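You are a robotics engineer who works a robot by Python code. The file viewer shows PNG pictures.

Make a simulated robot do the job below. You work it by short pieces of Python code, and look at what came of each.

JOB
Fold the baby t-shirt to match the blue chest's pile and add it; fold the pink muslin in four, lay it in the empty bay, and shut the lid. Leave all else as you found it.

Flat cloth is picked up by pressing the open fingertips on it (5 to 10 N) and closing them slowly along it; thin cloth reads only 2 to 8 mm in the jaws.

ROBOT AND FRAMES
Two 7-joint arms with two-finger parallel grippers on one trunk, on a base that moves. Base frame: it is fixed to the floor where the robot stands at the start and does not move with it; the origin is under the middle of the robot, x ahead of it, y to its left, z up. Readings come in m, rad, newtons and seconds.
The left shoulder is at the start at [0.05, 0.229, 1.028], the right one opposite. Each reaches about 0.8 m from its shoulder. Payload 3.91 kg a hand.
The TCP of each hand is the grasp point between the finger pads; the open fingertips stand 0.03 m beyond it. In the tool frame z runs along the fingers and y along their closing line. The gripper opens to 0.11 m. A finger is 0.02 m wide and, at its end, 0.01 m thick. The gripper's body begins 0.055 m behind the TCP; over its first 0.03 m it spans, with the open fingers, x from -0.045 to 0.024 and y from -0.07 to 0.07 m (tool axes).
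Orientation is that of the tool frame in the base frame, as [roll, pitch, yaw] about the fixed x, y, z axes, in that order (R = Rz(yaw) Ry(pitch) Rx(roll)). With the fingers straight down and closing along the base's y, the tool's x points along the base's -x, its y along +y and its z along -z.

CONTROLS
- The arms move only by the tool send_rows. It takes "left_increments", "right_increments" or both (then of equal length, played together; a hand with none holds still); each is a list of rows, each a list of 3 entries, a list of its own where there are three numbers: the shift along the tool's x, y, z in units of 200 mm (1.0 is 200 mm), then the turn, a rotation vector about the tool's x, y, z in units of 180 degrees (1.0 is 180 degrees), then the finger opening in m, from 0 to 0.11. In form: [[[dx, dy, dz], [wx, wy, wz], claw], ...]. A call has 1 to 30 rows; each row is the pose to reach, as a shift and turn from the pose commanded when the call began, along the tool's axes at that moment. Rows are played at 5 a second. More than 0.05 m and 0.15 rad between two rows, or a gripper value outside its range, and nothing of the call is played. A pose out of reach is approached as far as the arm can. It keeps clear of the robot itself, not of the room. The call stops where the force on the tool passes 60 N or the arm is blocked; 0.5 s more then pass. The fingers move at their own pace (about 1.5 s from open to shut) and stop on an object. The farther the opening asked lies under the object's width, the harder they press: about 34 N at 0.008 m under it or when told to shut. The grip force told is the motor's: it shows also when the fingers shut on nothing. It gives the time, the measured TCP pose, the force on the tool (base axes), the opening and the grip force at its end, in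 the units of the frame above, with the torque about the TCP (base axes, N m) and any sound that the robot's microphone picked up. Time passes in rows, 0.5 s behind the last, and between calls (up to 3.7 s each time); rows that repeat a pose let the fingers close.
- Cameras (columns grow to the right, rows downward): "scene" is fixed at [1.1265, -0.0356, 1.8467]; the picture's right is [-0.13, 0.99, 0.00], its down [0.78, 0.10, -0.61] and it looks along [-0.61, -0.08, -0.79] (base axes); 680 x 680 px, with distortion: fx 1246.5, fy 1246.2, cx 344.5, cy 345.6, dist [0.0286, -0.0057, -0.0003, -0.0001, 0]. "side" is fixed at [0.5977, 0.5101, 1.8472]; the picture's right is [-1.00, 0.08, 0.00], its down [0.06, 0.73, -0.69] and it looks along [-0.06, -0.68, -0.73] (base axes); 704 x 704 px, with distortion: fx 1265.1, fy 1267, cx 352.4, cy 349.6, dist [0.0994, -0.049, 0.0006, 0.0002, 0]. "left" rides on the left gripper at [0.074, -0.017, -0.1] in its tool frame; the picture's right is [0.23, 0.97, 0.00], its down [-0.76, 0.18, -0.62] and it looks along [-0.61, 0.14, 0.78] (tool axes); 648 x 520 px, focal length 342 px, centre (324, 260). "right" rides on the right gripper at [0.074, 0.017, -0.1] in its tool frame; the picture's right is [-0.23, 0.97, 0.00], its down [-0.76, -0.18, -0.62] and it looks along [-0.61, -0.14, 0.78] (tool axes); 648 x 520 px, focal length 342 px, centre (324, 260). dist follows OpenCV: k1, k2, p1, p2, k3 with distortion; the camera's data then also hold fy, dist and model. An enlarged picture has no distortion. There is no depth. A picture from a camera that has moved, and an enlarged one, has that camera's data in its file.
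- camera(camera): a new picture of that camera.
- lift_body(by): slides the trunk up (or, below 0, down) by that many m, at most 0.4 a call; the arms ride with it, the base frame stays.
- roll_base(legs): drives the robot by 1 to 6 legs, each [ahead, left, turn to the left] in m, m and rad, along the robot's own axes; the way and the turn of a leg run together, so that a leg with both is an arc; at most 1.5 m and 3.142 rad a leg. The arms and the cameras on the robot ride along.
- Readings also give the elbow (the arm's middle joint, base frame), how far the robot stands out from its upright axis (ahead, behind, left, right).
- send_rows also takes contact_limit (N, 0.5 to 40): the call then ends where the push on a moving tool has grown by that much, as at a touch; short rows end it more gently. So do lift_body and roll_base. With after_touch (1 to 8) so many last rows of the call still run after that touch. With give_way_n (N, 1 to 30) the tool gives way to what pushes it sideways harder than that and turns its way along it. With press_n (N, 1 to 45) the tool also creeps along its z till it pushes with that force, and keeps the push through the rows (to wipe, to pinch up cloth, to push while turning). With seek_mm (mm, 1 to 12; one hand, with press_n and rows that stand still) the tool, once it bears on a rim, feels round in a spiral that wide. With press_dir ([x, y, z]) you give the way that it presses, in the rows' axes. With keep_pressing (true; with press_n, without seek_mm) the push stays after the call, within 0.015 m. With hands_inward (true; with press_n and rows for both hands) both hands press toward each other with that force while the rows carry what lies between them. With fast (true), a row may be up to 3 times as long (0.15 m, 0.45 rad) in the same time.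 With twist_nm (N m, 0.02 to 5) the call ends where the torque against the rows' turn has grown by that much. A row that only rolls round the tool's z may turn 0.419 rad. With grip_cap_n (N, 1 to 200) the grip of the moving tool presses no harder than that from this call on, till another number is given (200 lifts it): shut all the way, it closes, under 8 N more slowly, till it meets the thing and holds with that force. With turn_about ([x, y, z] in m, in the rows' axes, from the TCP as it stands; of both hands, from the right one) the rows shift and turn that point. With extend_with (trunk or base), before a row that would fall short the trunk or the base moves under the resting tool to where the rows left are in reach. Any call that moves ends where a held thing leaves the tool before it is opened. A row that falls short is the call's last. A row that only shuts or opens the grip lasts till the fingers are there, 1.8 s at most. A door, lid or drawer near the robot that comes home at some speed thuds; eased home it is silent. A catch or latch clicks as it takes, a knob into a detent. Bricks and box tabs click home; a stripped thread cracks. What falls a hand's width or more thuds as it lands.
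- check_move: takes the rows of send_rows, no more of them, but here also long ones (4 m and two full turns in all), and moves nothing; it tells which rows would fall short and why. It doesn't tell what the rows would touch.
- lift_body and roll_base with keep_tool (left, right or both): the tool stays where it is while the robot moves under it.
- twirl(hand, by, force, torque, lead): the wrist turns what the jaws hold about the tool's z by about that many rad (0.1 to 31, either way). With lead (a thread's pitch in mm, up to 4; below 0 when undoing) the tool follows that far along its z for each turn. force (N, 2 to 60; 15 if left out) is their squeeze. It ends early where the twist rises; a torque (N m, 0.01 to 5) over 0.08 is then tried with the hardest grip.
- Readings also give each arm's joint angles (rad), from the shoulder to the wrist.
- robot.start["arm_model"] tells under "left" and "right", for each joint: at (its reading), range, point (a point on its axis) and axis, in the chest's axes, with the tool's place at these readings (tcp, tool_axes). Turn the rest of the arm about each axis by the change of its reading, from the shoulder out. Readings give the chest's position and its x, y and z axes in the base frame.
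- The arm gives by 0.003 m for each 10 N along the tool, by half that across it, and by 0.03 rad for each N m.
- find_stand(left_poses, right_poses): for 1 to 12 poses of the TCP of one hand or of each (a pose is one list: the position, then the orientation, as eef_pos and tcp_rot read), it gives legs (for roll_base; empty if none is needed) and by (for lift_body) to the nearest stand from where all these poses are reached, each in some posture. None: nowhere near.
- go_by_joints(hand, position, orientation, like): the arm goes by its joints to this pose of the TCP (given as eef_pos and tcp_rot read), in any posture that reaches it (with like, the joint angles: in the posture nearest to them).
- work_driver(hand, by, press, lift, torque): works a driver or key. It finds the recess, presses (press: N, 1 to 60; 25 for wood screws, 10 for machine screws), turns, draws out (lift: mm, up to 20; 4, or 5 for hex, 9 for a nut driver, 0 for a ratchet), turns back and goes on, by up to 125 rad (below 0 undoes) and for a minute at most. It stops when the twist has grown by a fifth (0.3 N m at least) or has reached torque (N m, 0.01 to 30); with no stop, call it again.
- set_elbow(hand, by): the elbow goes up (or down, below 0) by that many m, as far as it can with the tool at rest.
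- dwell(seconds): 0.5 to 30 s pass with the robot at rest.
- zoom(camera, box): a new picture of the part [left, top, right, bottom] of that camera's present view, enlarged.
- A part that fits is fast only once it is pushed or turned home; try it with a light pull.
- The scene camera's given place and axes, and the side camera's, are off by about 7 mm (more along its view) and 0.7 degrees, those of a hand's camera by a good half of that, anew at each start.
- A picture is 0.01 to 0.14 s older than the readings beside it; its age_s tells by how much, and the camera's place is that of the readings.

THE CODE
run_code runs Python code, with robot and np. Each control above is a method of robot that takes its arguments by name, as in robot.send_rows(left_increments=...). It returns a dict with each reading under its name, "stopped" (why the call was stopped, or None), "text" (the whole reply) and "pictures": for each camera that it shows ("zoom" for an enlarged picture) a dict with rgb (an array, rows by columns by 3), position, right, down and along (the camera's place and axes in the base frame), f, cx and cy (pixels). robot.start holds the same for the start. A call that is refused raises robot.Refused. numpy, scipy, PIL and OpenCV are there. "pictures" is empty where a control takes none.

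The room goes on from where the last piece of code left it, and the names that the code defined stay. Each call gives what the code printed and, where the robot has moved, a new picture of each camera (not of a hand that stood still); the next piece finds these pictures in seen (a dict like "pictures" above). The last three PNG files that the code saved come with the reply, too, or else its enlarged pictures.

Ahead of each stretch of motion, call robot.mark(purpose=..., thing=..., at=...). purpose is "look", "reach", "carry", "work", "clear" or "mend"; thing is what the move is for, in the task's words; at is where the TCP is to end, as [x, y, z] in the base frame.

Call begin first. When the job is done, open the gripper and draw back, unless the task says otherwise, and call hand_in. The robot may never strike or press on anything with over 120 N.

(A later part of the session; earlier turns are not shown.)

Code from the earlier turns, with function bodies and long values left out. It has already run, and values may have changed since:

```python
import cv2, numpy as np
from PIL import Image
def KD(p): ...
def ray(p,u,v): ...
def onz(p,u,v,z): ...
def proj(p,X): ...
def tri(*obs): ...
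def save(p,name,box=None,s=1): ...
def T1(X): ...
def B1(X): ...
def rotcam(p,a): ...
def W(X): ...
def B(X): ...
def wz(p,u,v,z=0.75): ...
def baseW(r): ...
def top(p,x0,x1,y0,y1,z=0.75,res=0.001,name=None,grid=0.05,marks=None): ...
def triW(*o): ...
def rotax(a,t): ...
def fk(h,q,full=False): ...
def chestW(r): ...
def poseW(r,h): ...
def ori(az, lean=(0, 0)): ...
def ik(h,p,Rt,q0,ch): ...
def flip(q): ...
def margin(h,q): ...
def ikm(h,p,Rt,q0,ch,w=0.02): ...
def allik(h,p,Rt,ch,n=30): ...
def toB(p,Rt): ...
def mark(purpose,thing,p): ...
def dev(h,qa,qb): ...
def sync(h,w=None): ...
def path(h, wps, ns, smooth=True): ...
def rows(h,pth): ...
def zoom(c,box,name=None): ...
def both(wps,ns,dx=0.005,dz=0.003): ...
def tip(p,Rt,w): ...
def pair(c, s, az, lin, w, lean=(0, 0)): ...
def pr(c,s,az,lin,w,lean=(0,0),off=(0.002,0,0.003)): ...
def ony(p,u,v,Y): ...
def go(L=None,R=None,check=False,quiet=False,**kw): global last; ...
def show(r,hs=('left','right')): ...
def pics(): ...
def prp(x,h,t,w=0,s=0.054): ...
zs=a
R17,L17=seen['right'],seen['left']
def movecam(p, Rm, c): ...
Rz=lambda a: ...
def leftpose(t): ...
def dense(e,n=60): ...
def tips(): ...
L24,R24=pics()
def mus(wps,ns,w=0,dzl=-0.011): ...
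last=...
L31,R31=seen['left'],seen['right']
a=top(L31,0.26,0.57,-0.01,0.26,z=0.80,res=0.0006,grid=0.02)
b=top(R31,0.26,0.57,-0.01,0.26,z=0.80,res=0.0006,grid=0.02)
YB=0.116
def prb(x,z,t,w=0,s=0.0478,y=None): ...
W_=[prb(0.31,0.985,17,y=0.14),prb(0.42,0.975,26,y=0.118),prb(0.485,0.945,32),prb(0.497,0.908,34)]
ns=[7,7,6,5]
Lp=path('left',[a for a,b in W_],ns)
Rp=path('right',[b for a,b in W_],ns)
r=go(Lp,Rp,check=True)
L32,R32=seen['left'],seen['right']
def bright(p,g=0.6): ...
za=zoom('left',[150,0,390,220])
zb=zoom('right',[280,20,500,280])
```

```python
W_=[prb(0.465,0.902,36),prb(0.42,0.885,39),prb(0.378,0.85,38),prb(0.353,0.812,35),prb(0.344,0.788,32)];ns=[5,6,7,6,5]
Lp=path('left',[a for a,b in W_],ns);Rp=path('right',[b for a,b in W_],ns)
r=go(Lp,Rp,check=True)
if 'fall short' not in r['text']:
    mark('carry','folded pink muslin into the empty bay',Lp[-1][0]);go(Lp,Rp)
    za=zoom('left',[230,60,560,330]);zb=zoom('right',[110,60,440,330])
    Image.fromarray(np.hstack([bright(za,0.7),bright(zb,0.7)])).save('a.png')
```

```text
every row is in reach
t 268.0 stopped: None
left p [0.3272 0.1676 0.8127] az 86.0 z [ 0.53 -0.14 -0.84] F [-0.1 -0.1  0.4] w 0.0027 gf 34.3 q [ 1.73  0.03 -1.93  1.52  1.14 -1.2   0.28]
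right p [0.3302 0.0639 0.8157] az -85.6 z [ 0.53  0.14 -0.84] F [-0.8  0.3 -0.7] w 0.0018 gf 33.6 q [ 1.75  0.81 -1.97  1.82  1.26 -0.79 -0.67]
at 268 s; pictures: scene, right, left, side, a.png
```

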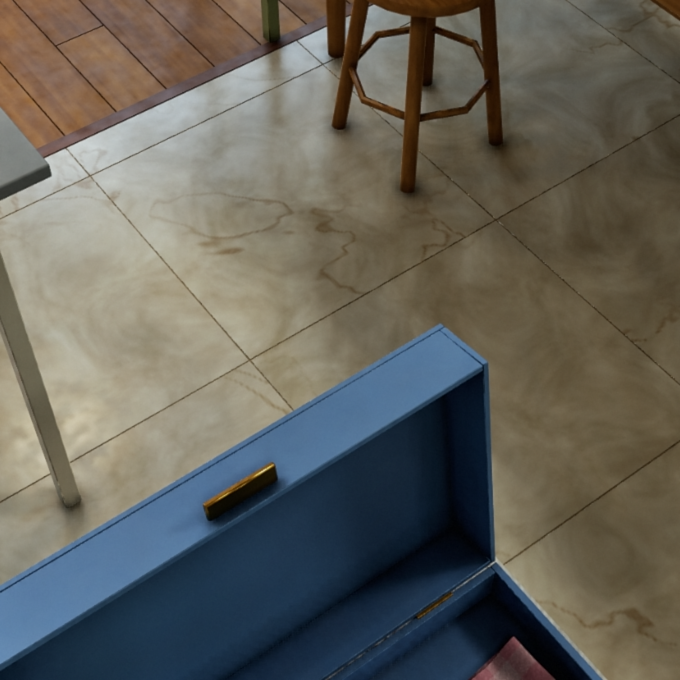

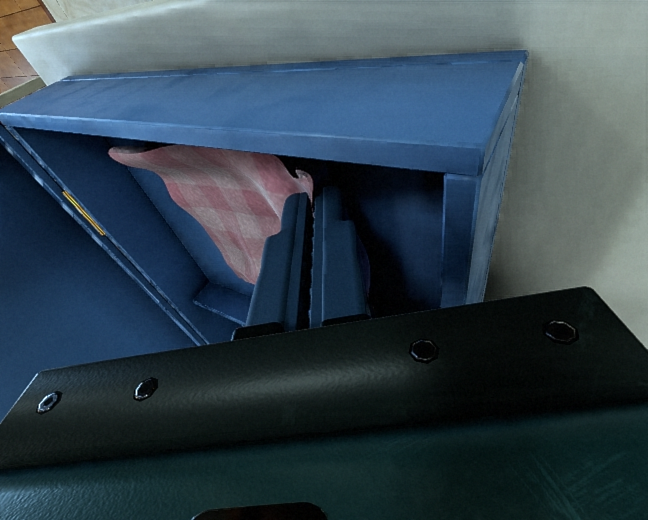

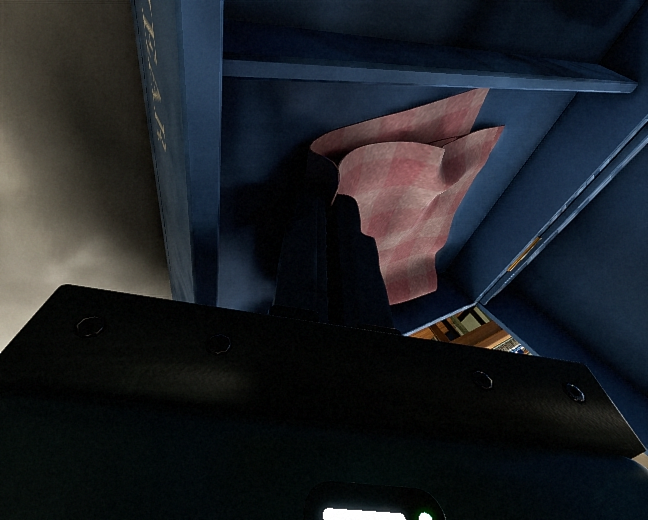

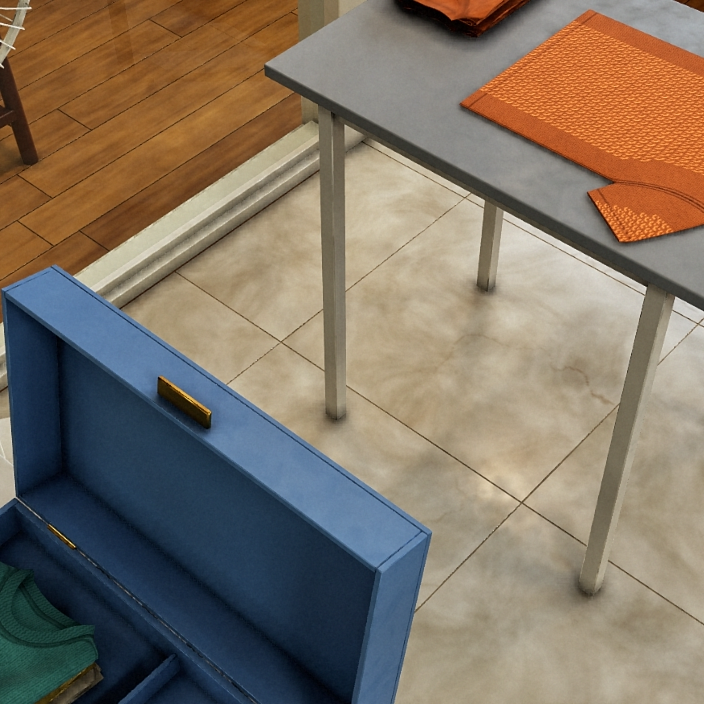

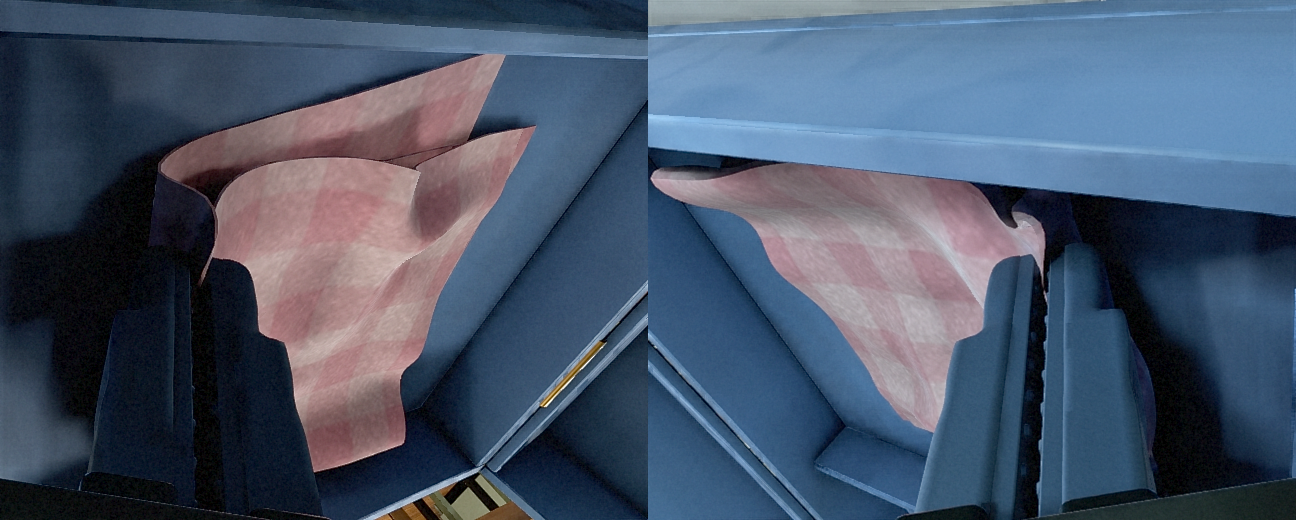

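```python
W_=[prb(0.342,0.784,32,0.02),prb(0.342,0.784,32,0.022),prb(0.320,0.822,32,0.024,0.049)]
Lw=[a for a,b in W_]+[tip([0.315,0.21,0.90],ori(110,(30,-5)),0.05),tip([0.33,0.30,0.985],ori(150,(26,0)),0.08)]
Rw=[b for a,b in W_]+[tip([0.315,0.06,0.90],ori(-100,(28,6)),0.05),tip([0.36,0.05,0.965],ori(-110,(18,4)),0.08)]
ns=[3,2,5,6,8]
Lp=path('left',Lw,ns);Rp=path('right',Rw,ns)
r=go(Lp,Rp,check=True)
if 'fall short' not in r['text']:
    mark('clear','folded pink muslin; on to the lid',Lp[-1][0]);go(Lp,Rp)
    L33,R33=pics()
    a=top(L33,0.28,0.56,0.0,0.48,z=0.775,res=0.0006,grid=0.02);b=top(R33,0.28,0.56,0.0,0.26,z=0.775,res=0.0006,grid=0.02)
    Image.fromarray(np.hstack([np.array(a),np.array(b)])).save('a.png')
```

```text
every row is in reach
t 273.2 stopped: None
left p [0.3167 0.3001 1.0124] az 147.3 z [ 0.44  0.   -0.9 ] F [ 0.1 -0.2  0.3] w 0.0804 gf 0.1 q [ 2.03  0.4  -1.61  1.75  1.56 -1.63  1.03]
right p [0.3506 0.047  0.9931] az -108.6 z [ 0.31  0.07 -0.95] F [-0.8  0.  -0.5] w 0.0801 gf 0.1 q [ 2.02  0.63 -1.78  1.44  1.8  -1.37 -0.66]
at 273 s; pictures: scene, right, left, side, a.png
```

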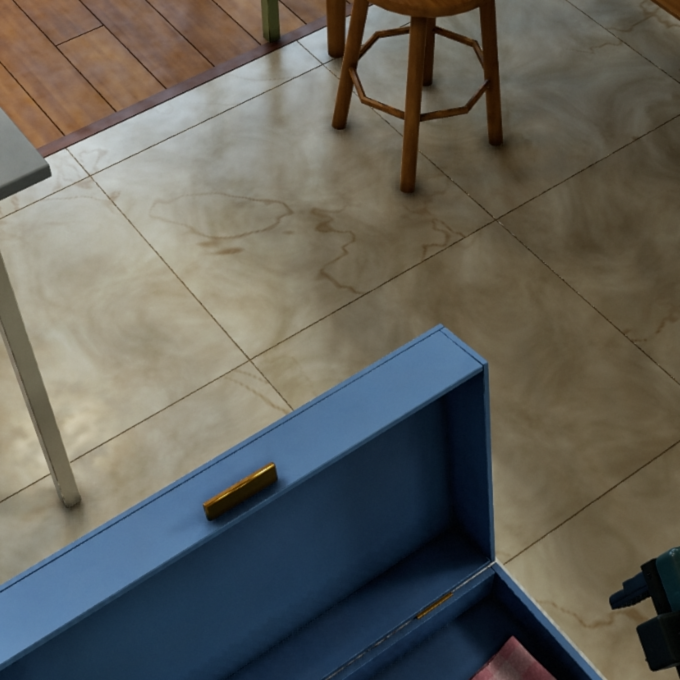

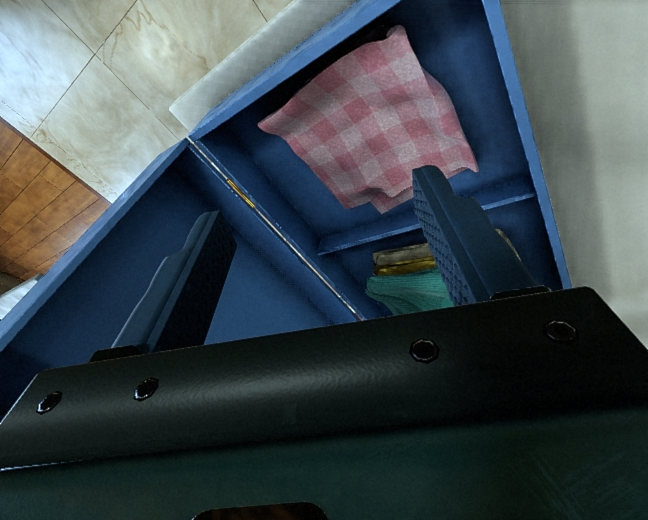

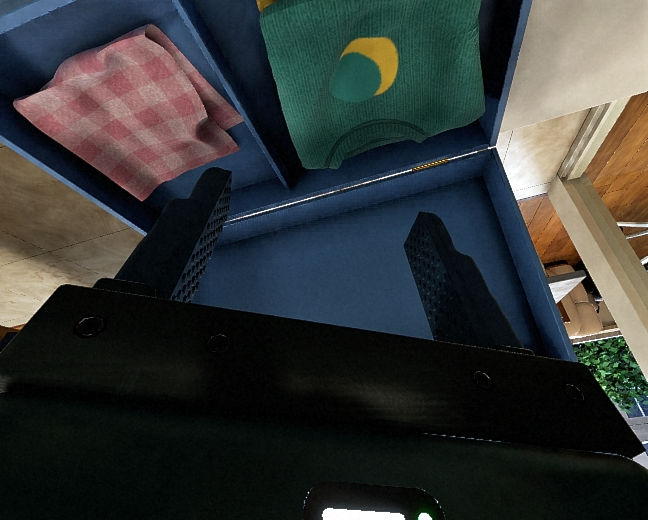

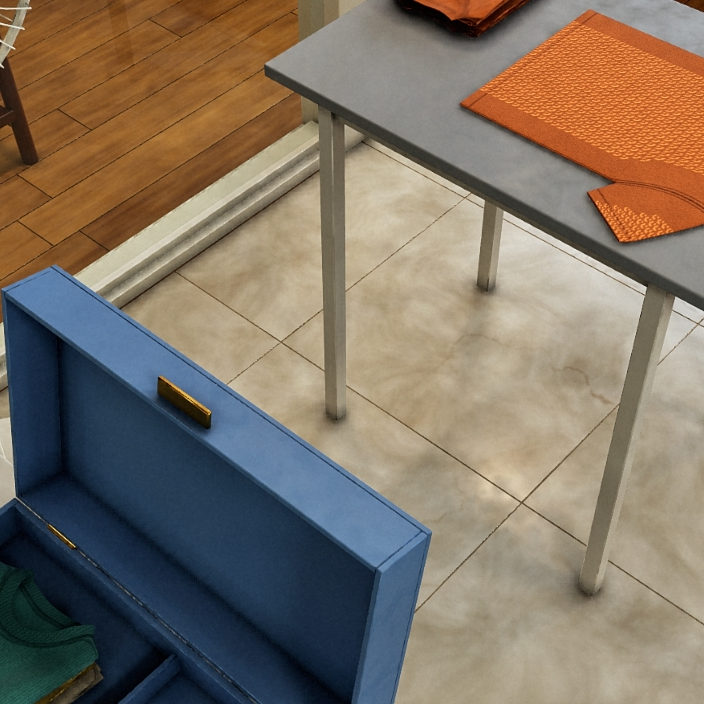

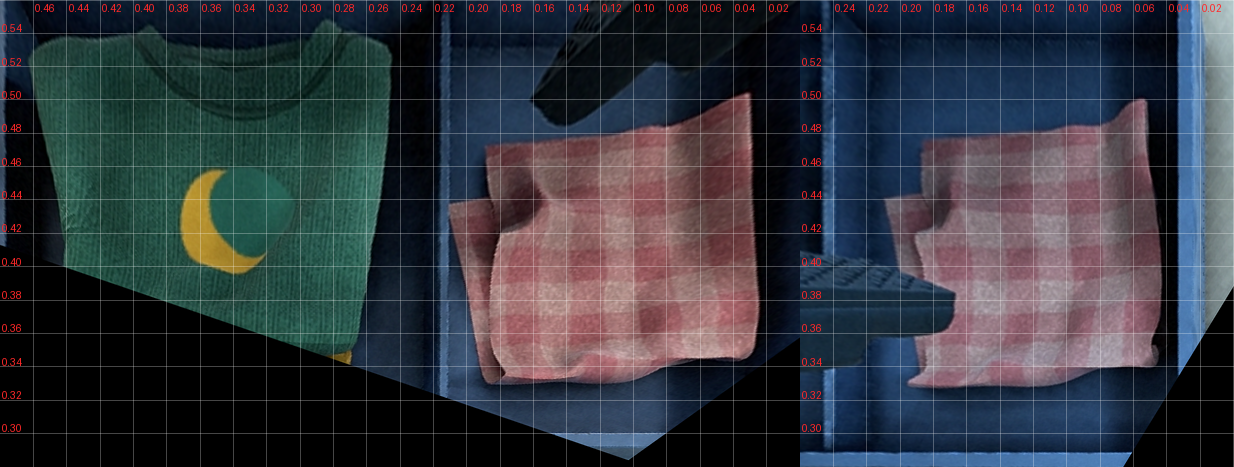

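```python
zl33=zoom('left',[5,10,265,215]);zr33=zoom('right',[245,15,495,225])
Image.fromarray(bright(zl33,0.8)).save('a.png');Image.fromarray(bright(zr33,0.8)).save('b.png')
print('top corner',triW((L33,239,148),(R33,346,209)))
print('bottom corner',triW((L33,243,121),(R33,381,214)))
print('back right',triW((L33,141,201),(R33,258,125)))
print('front right',triW((L33,14,103),(R33,400,27)))
print('front left',triW((L33,150,24),(R33,478,172)))
S33=seen['side'];zs33=zoom('side',[0,540,150,704])
top(L33,0.30,0.54,0.22,0.47,z=0.823,res=0.0004,grid=0.02,name='c.png')
print('green neck pts',triW((L33,336,168),(zs,336,432)),triW((L33,421,143),(zs,124,240)))
```

```text
top corner (array([0.475 , 0.1872, 0.7729]), [0.002, 0.002])
bottom corner (array([0.4402, 0.2096, 0.7747]), [0.0011, 0.0011])
back right (array([0.4855, 0.0491, 0.7942]), [0.0001, 0.0001])
front right (array([0.3399, 0.0452, 0.7879]), [0.0006, 0.0006])
front left (array([0.3276, 0.1905, 0.7831]), [0.0005, 0.0005])
green neck pts (array([0.4943, 0.2884, 0.8192]), [0.002, 0.002]) (array([0.4944, 0.3795, 0.8184]), [0.0023, 0.0023])
at 273 s; pictures: a.png, b.png, c.png
```

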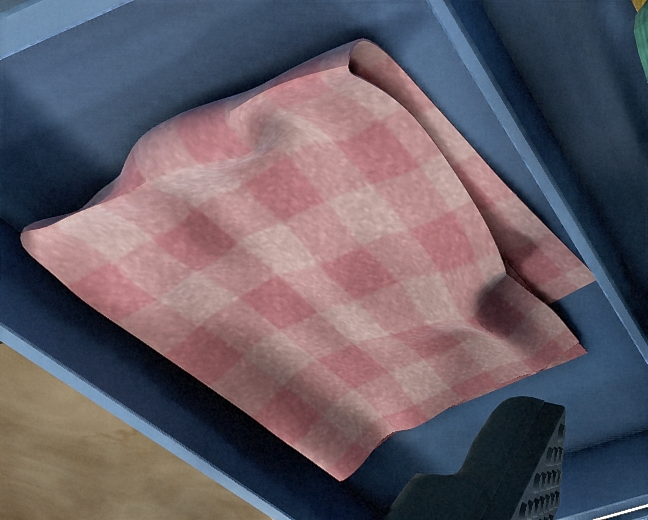

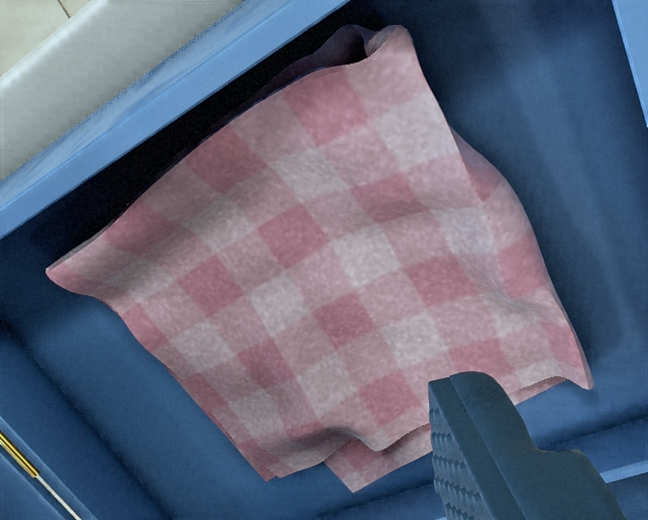

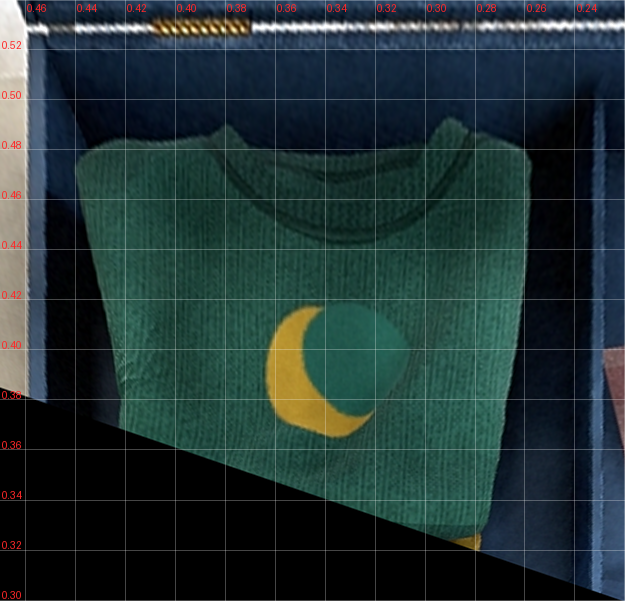

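```python
Image.fromarray(np.hstack([cv2.resize(bright(R24,0.8)[120:300,0:225],None,fx=3,fy=3,interpolation=cv2.INTER_CUBIC),cv2.resize(bright(L33,0.8)[0:180,250:500],None,fx=3,fy=3,interpolation=cv2.INTER_CUBIC)])).save('a.png')
a=top(R24,0.29,0.53,0.22,0.47,z=0.823,res=0.0004,grid=0.02);b=top(L17,0.29,0.53,0.22,0.47,z=0.823,res=0.0004,grid=0.02)
Image.fromarray(np.hstack([np.array(a),np.array(b)])).save('b.png')
print(W(R24['position']),W(L33['position']))
```

```text
[0.0877 0.1683 1.1774] [0.2068 0.3215 1.0709]
at 273 s; pictures: a.png, b.png
```

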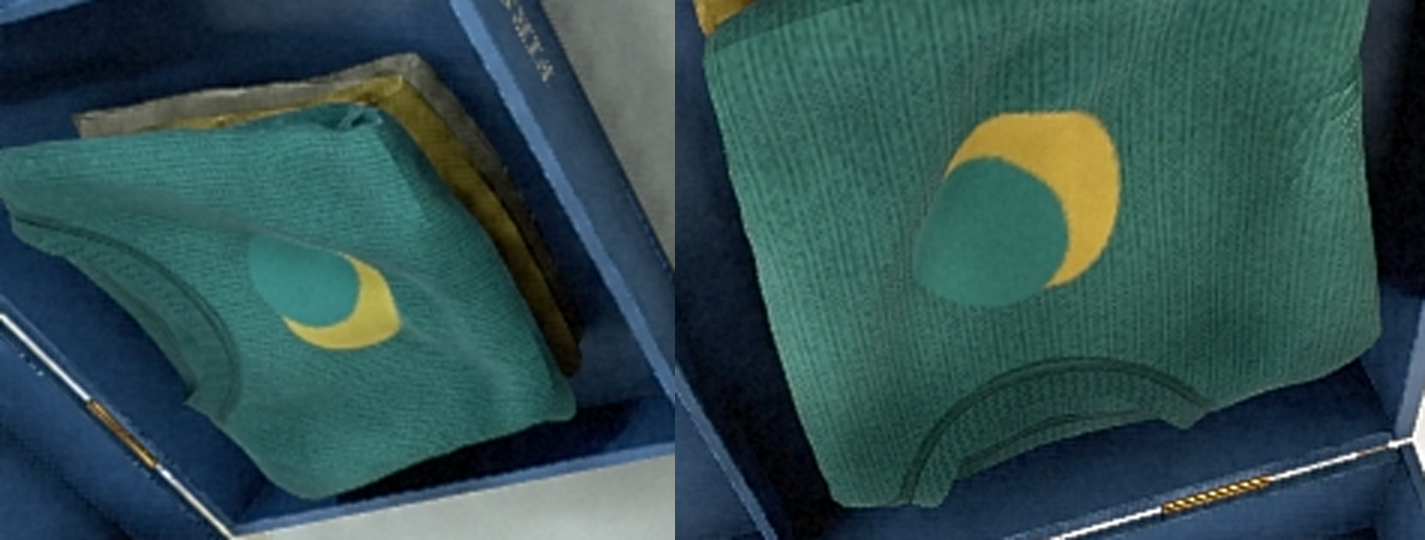

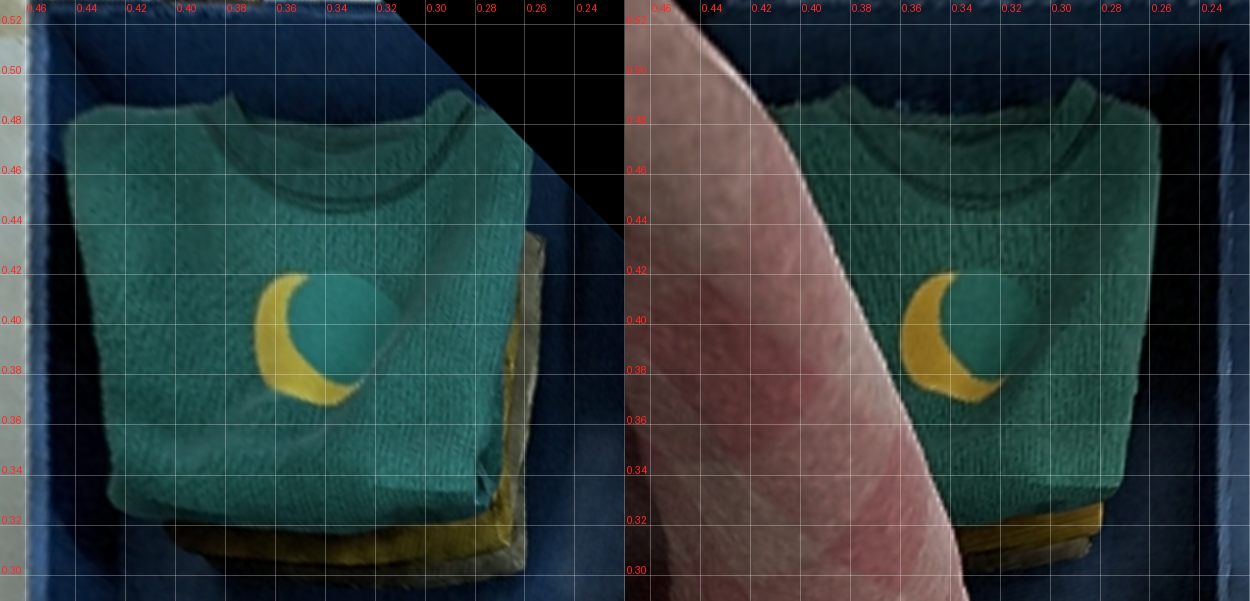

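```python
Rt=ori(180,(15,0))
Lp=path('left',[tip([0.42,0.45,0.915],ori(172,(19,0)),0.07),tip([0.458,0.4865,0.835],Rt,0.065)],[7,7])
r=go(Lp,None,check=True)
if 'fall short' not in r['text']:
    mark('mend','folded baby t-shirt, left shoulder fold',Lp[-1][0]);go(Lp,None)
    L34=robot.camera(camera='left')['pictures']['left']
    print('finger footprint at z=.805',proj(L34,B([[0.466,0.444,0.805],[0.466,0.454,0.805]])).round(0))
```

```text
every row is in reach
t 276.4 stopped: None
left p [0.4497 0.4868 0.8635] az 179.9 z [ 0.26 -0.01 -0.97] F [ 0.1 -0.1  0.5] w 0.0654 gf 0.1 q [ 1.72  0.82 -1.73  1.53  1.47 -1.37  0.95]
finger footprint at z=.805 [[240. 163.]
 [260. 167.]]
at 276 s; pictures: scene, left, side
```

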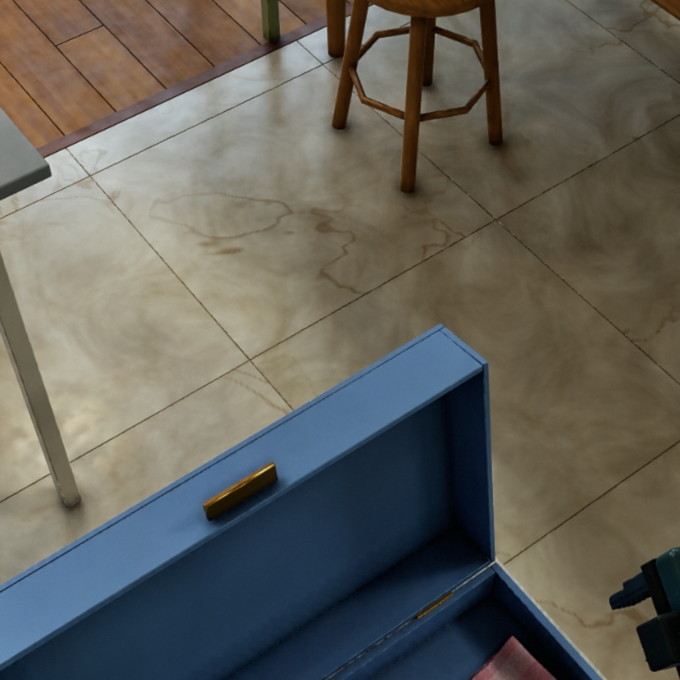

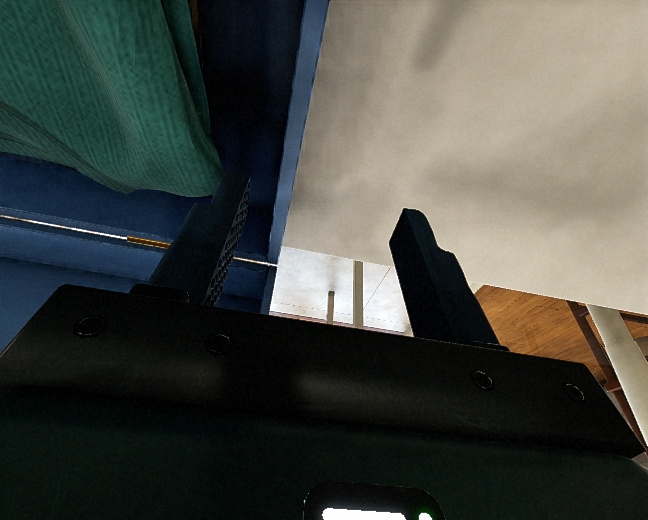

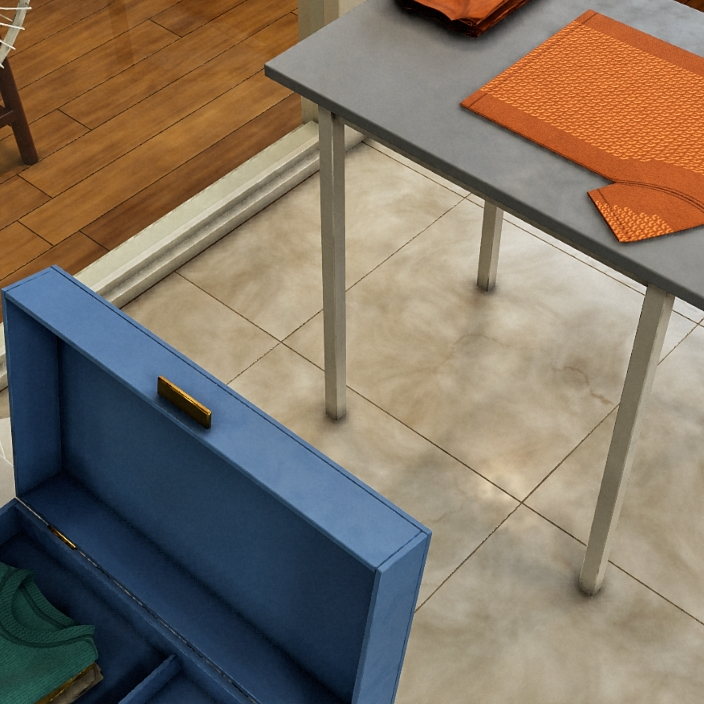

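```python
print('shoulder corner',triW((L34,218,188),(L33,482,116),(R24,103,286)))
print('neck pt',triW((L34,126,193),(L33,421,143)))
print('wall inner',wz(L34,286,130,0.806),wz(L34,277,195,0.806),'outer',wz(L34,305,130,0.806))
print('edge',[wz(L34,u,v,0.822).round(3) for u,v in ((222,172),(207,140),(185,80),(165,20))],'hem half edge',wz(L34,205,100,0.808),wz(L34,190,20,0.808))
za=zoom('left',[100,20,340,220]);Image.fromarray(bright(za,0.7)).save('a.png')
```

```text
shoulder corner (array([0.4692, 0.4373, 0.8284]), [0.0045, 0.0032, 0.0023])
neck pt (array([0.5033, 0.3833, 0.8093]), [0.0026, 0.0026])
wall inner [0.4417 0.4639 0.806 ] [0.4813 0.4642 0.806 ] outer [0.4395 0.4721 0.806 ]
edge [array([0.459, 0.439, 0.822]), array([0.444, 0.434, 0.822]), array([0.421, 0.427, 0.822]), array([0.403, 0.423, 0.822])] hem half edge [0.4354 0.4296 0.808 ] [0.4071 0.4261 0.808 ]
at 276 s; pictures: a.png
```

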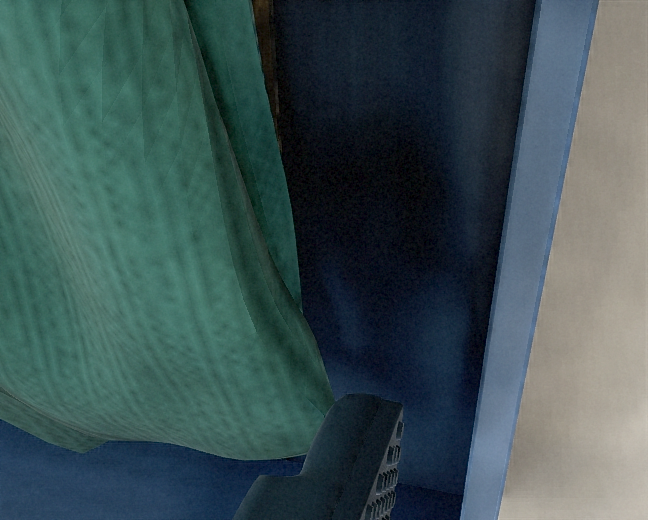

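```python
Lp=path('left',[tip([0.459,0.4865,0.810],Rt,0.065),tip([0.459,0.456,0.810],Rt,0.065),tip([0.459,0.470,0.813],Rt,0.065),tip([0.44,0.47,0.88],ori(178,(20,0)),0.06)],[4,9,3,5])
mark('mend','folded baby t-shirt, left shoulder fold',Lp[12][0]);go(Lp,None)
L35=robot.camera(camera='left')['pictures']['left']
top(L35,0.36,0.53,0.24,0.49,z=0.825,res=0.0004,grid=0.02,name='a.png')
```

```text
t 281.2 stopped: None
left p [0.4292 0.4699 0.9081] az 178.1 z [ 0.34 -0.   -0.94] F [ 0.  -0.3  0.4] w 0.0594 gf 0.1 q [ 1.82  0.84 -1.73  1.67  1.43 -1.41  1.04]
at 281 s; pictures: scene, left, side, a.png
```

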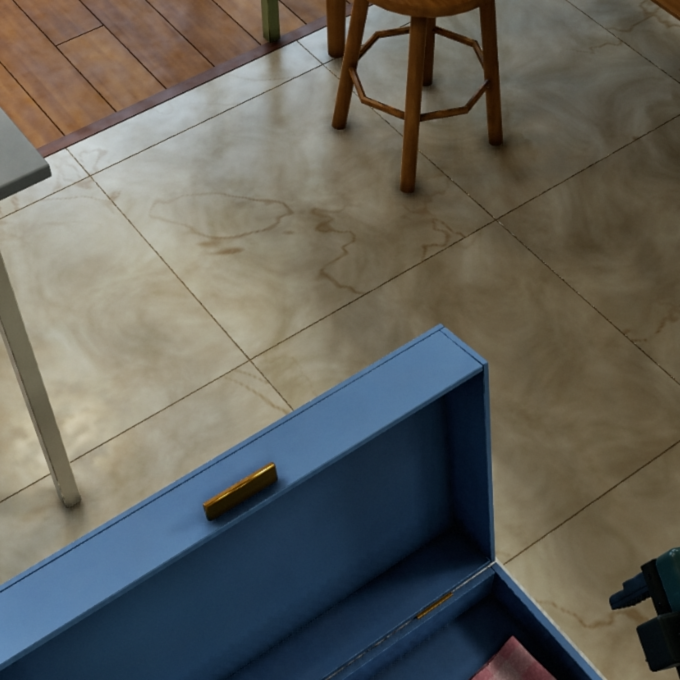

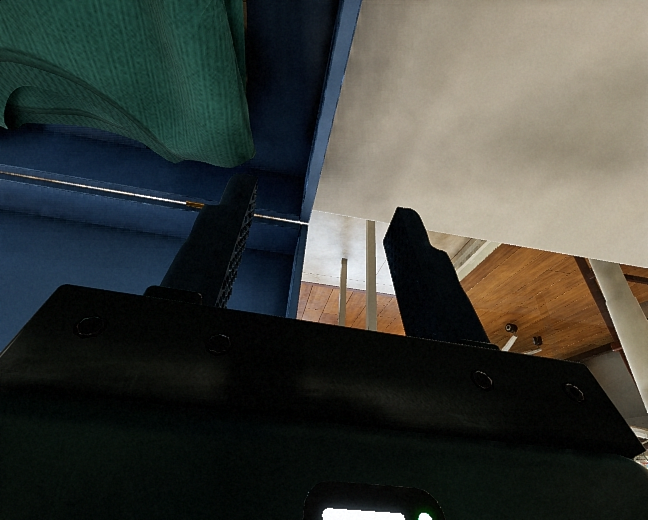

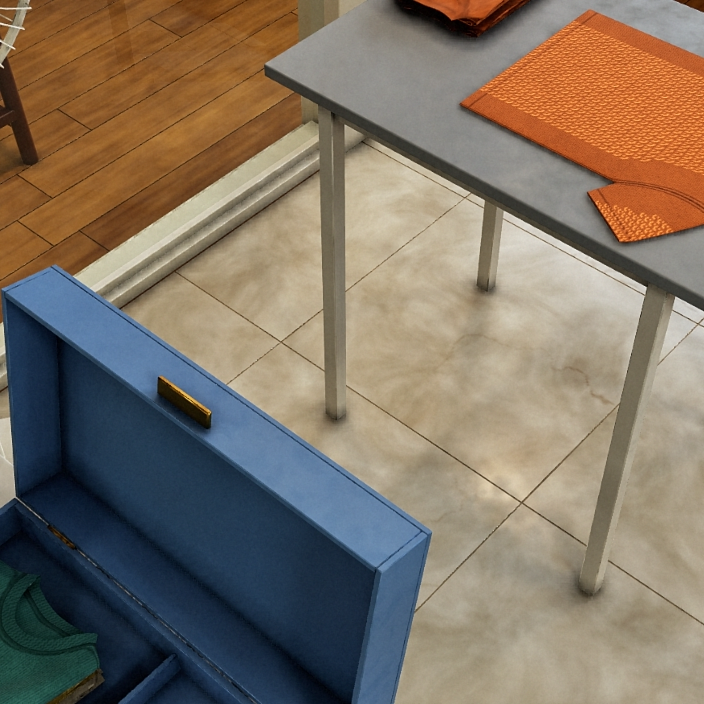

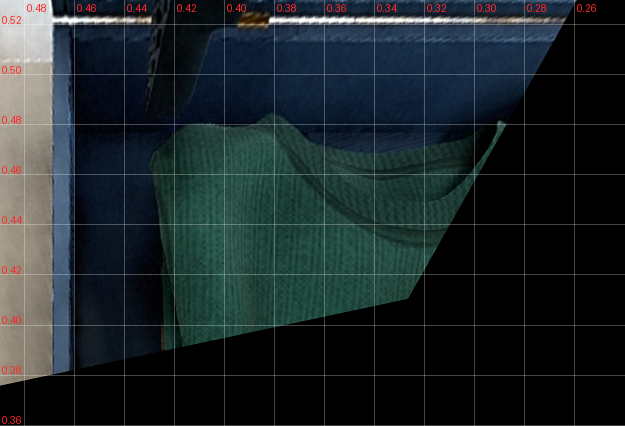

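```python
RR=ori(-90,(22,0))
Rp=path('right',[tip([0.43,0.19,0.90],ori(-95,(21,2)),0.03),tip([0.459,0.232,0.845],RR,0.0),tip([0.460,0.234,0.812],RR,0.0)],[7,5,4])
Lp=path('left',[(None,None,None),tip([0.458,0.479,0.84],Rt,0.065),tip([0.459,0.479,0.810],Rt,0.065)],[7,5,4])
r=go(Lp,Rp,check=True)
if 'fall short' not in r['text']:
    mark('mend','folded baby t-shirt, both shoulder folds',Rp[-1][0]);go(Lp,Rp)
    Ra=robot.camera(camera='right')['pictures']['right'];Image.fromarray(bright(Ra,0.7)).save('a.png')
    print('right face',wz(Ra,310,215,0.82))
```

```text
every row is in reach
t 284.8 stopped: None
left p [0.4506 0.4788 0.8384] az 179.8 z [ 0.26 -0.   -0.97] F [ 0.4 -0.1  0.4] w 0.0654 gf 0.0 q [ 1.7   0.79 -1.78  1.52  1.45 -1.31  0.97]
right p [0.4489 0.2338 0.8398] az -90.0 z [ 0.37 -0.   -0.93] F [-0.2  0.5 -0.6] w 0.0 gf 26.0 q [ 1.71  0.   -1.88  0.97  1.6  -1.11 -0.79]
right face [0.4626 0.2317 0.82  ]
at 285 s; pictures: scene, right, left, side, a.png
```

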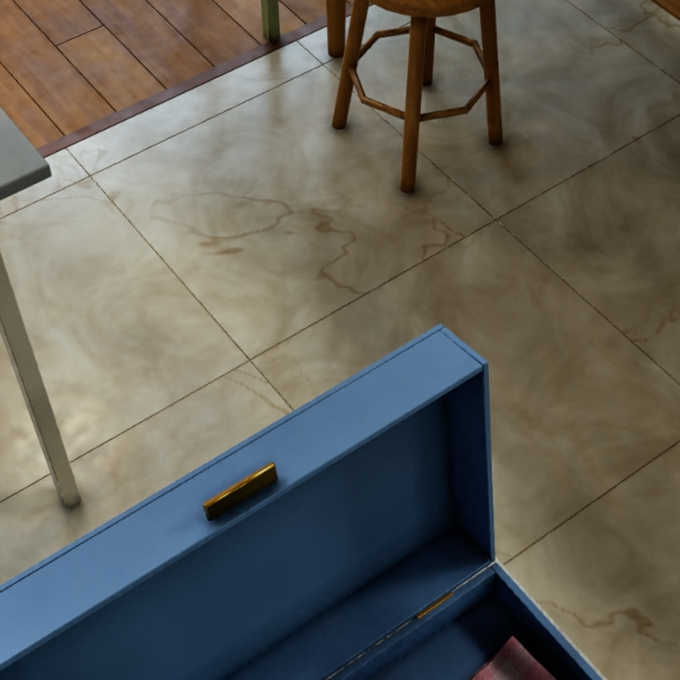

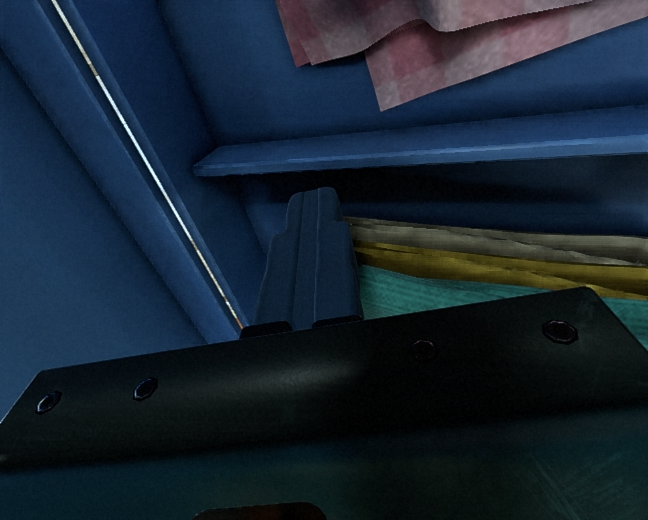

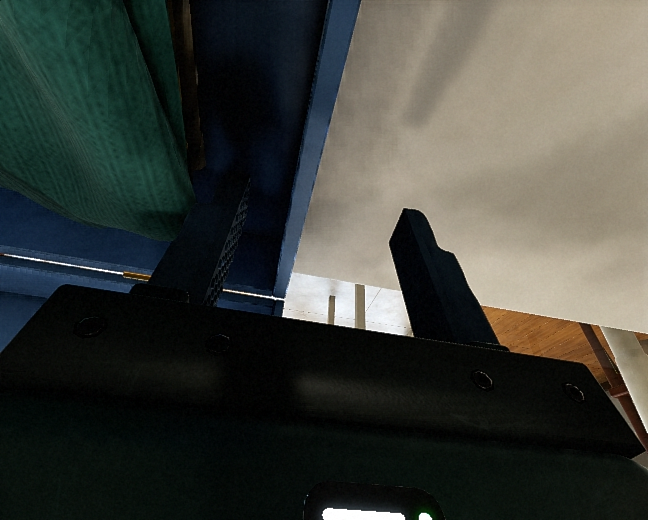

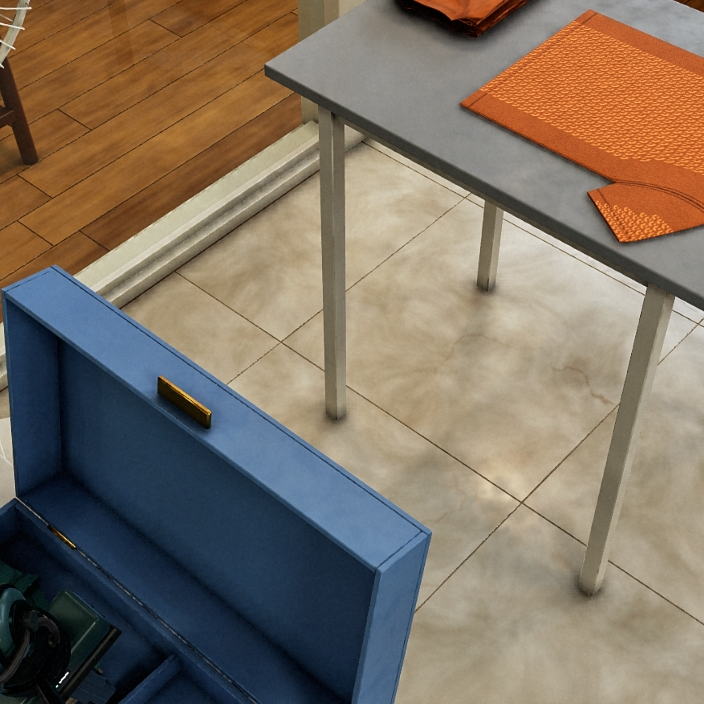

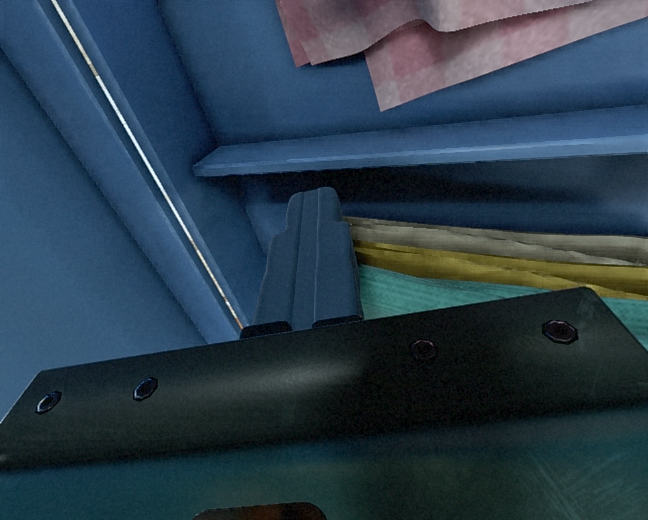

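```python
R36=seen['right']
print('bottom corner',triW((R36,381,110),(R33,381,214),(L33,243,121)),wz(R36,381,110,0.769))
print('top corners',wz(R36,312,66,0.773),wz(R36,296,67,0.771),'upper edge',wz(R36,364,50,0.772),wz(R36,440,31,0.782),'bottom edge',wz(R36,520,58,0.769),'divider foot',wz(R36,390,128,0.768))
Lp=path('left',[tip([0.459,0.459,0.810],Rt,0.065),(None,None,None),tip([0.459,0.474,0.813],Rt,0.065),tip([0.42,0.45,0.92],ori(178,(22,0)),0.06)],[9,1,3,7])
Rp=path('right',[tip([0.460,0.264,0.812],RR,0.0),(None,None,None),tip([0.458,0.238,0.816],RR,0.0),tip([0.436,0.206,0.83],ori(-90,(18,0)),0.0)],[9,1,4,6])
r=go(Lp,Rp,check=True)
if 'fall short' not in r['text']:
    mark('mend','folded baby t-shirt, both shoulder folds',Rp[9][0]);go(Lp,Rp)
    L37,R37=pics();top(L37,0.34,0.53,0.22,0.49,z=0.825,res=0.0004,grid=0.02,name='a.png')
    zs37=zoom('side',[0,540,150,704],'b.png')
```

```text
bottom corner (array([0.4404, 0.2086, 0.7742]), [0.0017, 0.0018, 0.0011]) [0.4417 0.2084 0.769 ]
top corners [0.4687 0.185  0.773 ] [0.4776 0.1845 0.771 ] upper edge [0.4447 0.1831 0.772 ] [0.4137 0.1806 0.782 ] bottom edge [0.3876 0.1962 0.769 ] divider foot [0.4387 0.2173 0.768 ]
every row is in reach
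t 289.6 stopped: None
left p [0.4081 0.4498 0.9474] az 177.7 z [ 0.37 -0.   -0.93] F [ 0.  -0.1  0.4] w 0.0594 gf 0.1 q [ 1.9   0.81 -1.71  1.74  1.47 -1.48  1.11]
right p [0.4263 0.2058 0.8588] az -90.0 z [ 0.31  0.   -0.95] F [-0.5  0.5 -0.7] w 0.0 gf 26.8 q [ 1.77  0.11 -1.89  1.1   1.67 -1.17 -0.81]
at 290 s; pictures: scene, right, left, side, a.png, b.png
```

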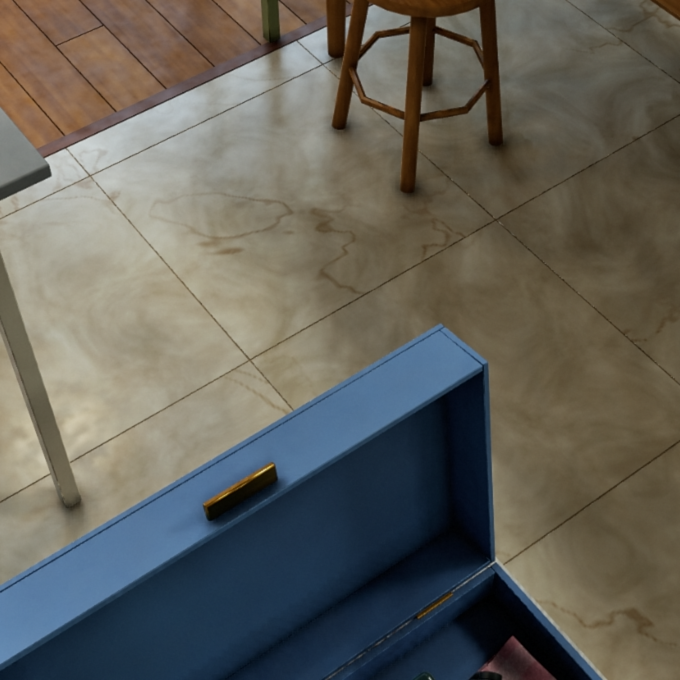

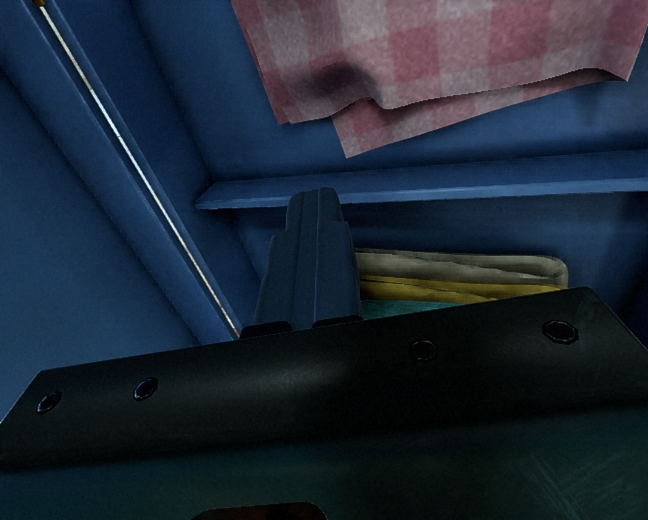

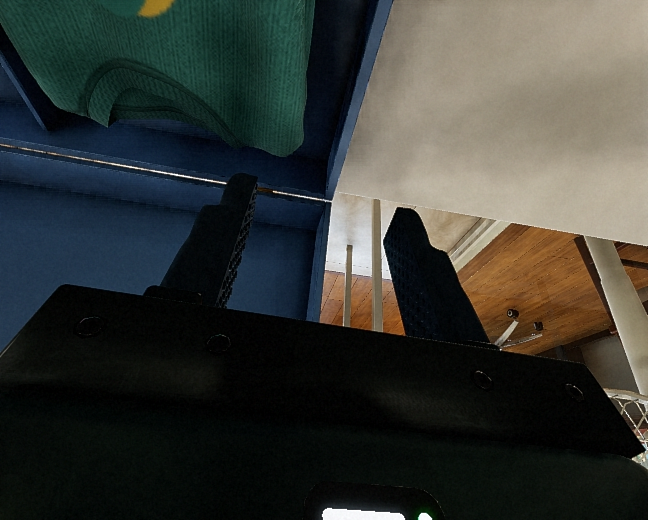

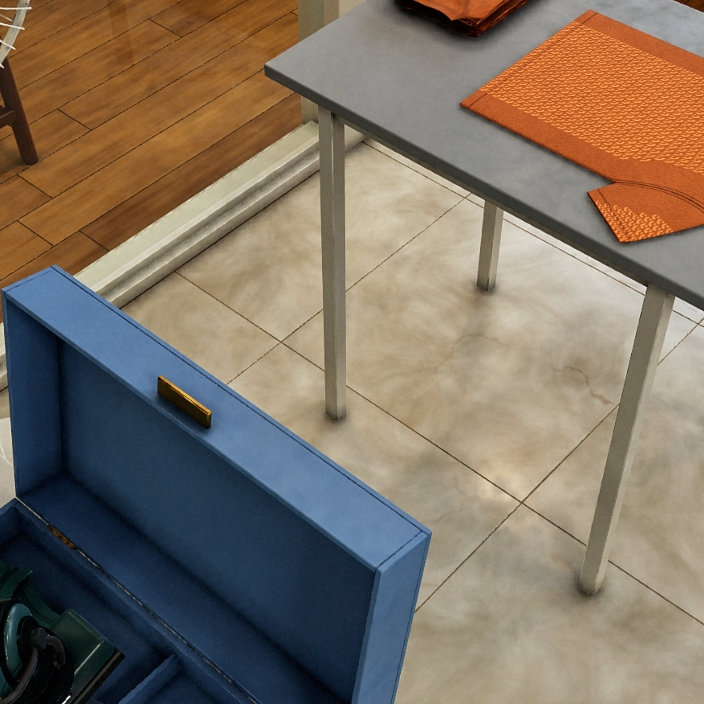

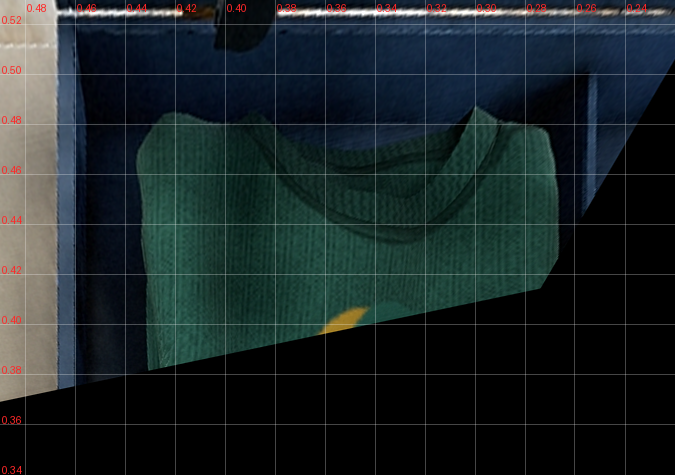

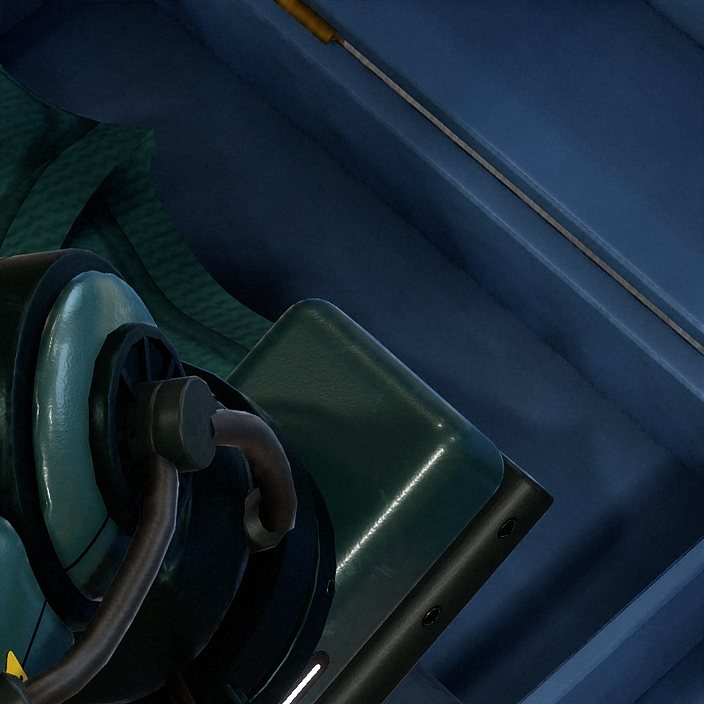

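```python
RR=ori(-90,(18,0))
Rp=path('right',[tip([0.436,0.2005,0.80],RR,0.0),tip([0.436,0.2005,0.781],RR,0.0)],[3,4])
mark('mend','folded pink muslin, lowest corner',Rp[-1][0]);go(None,Rp)
if not last['stopped']:
    Rp=path('right',[(None,None,None),tip([0.463,0.1935,0.781],RR,0.0),(None,None,None)],[7,9,1],smooth=False)
    mark('mend','folded pink muslin, lowest corner',Rp[-1][0])
    go(None,Rp,press_n=4,press_dir=(RR.T@np.array([0,0,-1.])).tolist())
```

```text
t 291.4 stopped: None
right p [0.4267 0.1999 0.8097] az -90.0 z [ 0.31  0.   -0.95] F [-0.4  0.7 -0.4] w 0.0 gf 25.8 q [ 1.68  0.12 -1.91  1.09  1.6  -1.1  -0.79]
t 295.1 stopped: None
right p [0.4535 0.1934 0.8059] az -90.0 z [ 0.31  0.   -0.95] F [-2.3 -0.2  5.1] w 0.0 gf 26.5 q [ 1.63  0.04 -1.88  0.89  1.62 -1.11 -0.92]
at 295 s; pictures: scene, right, side
```

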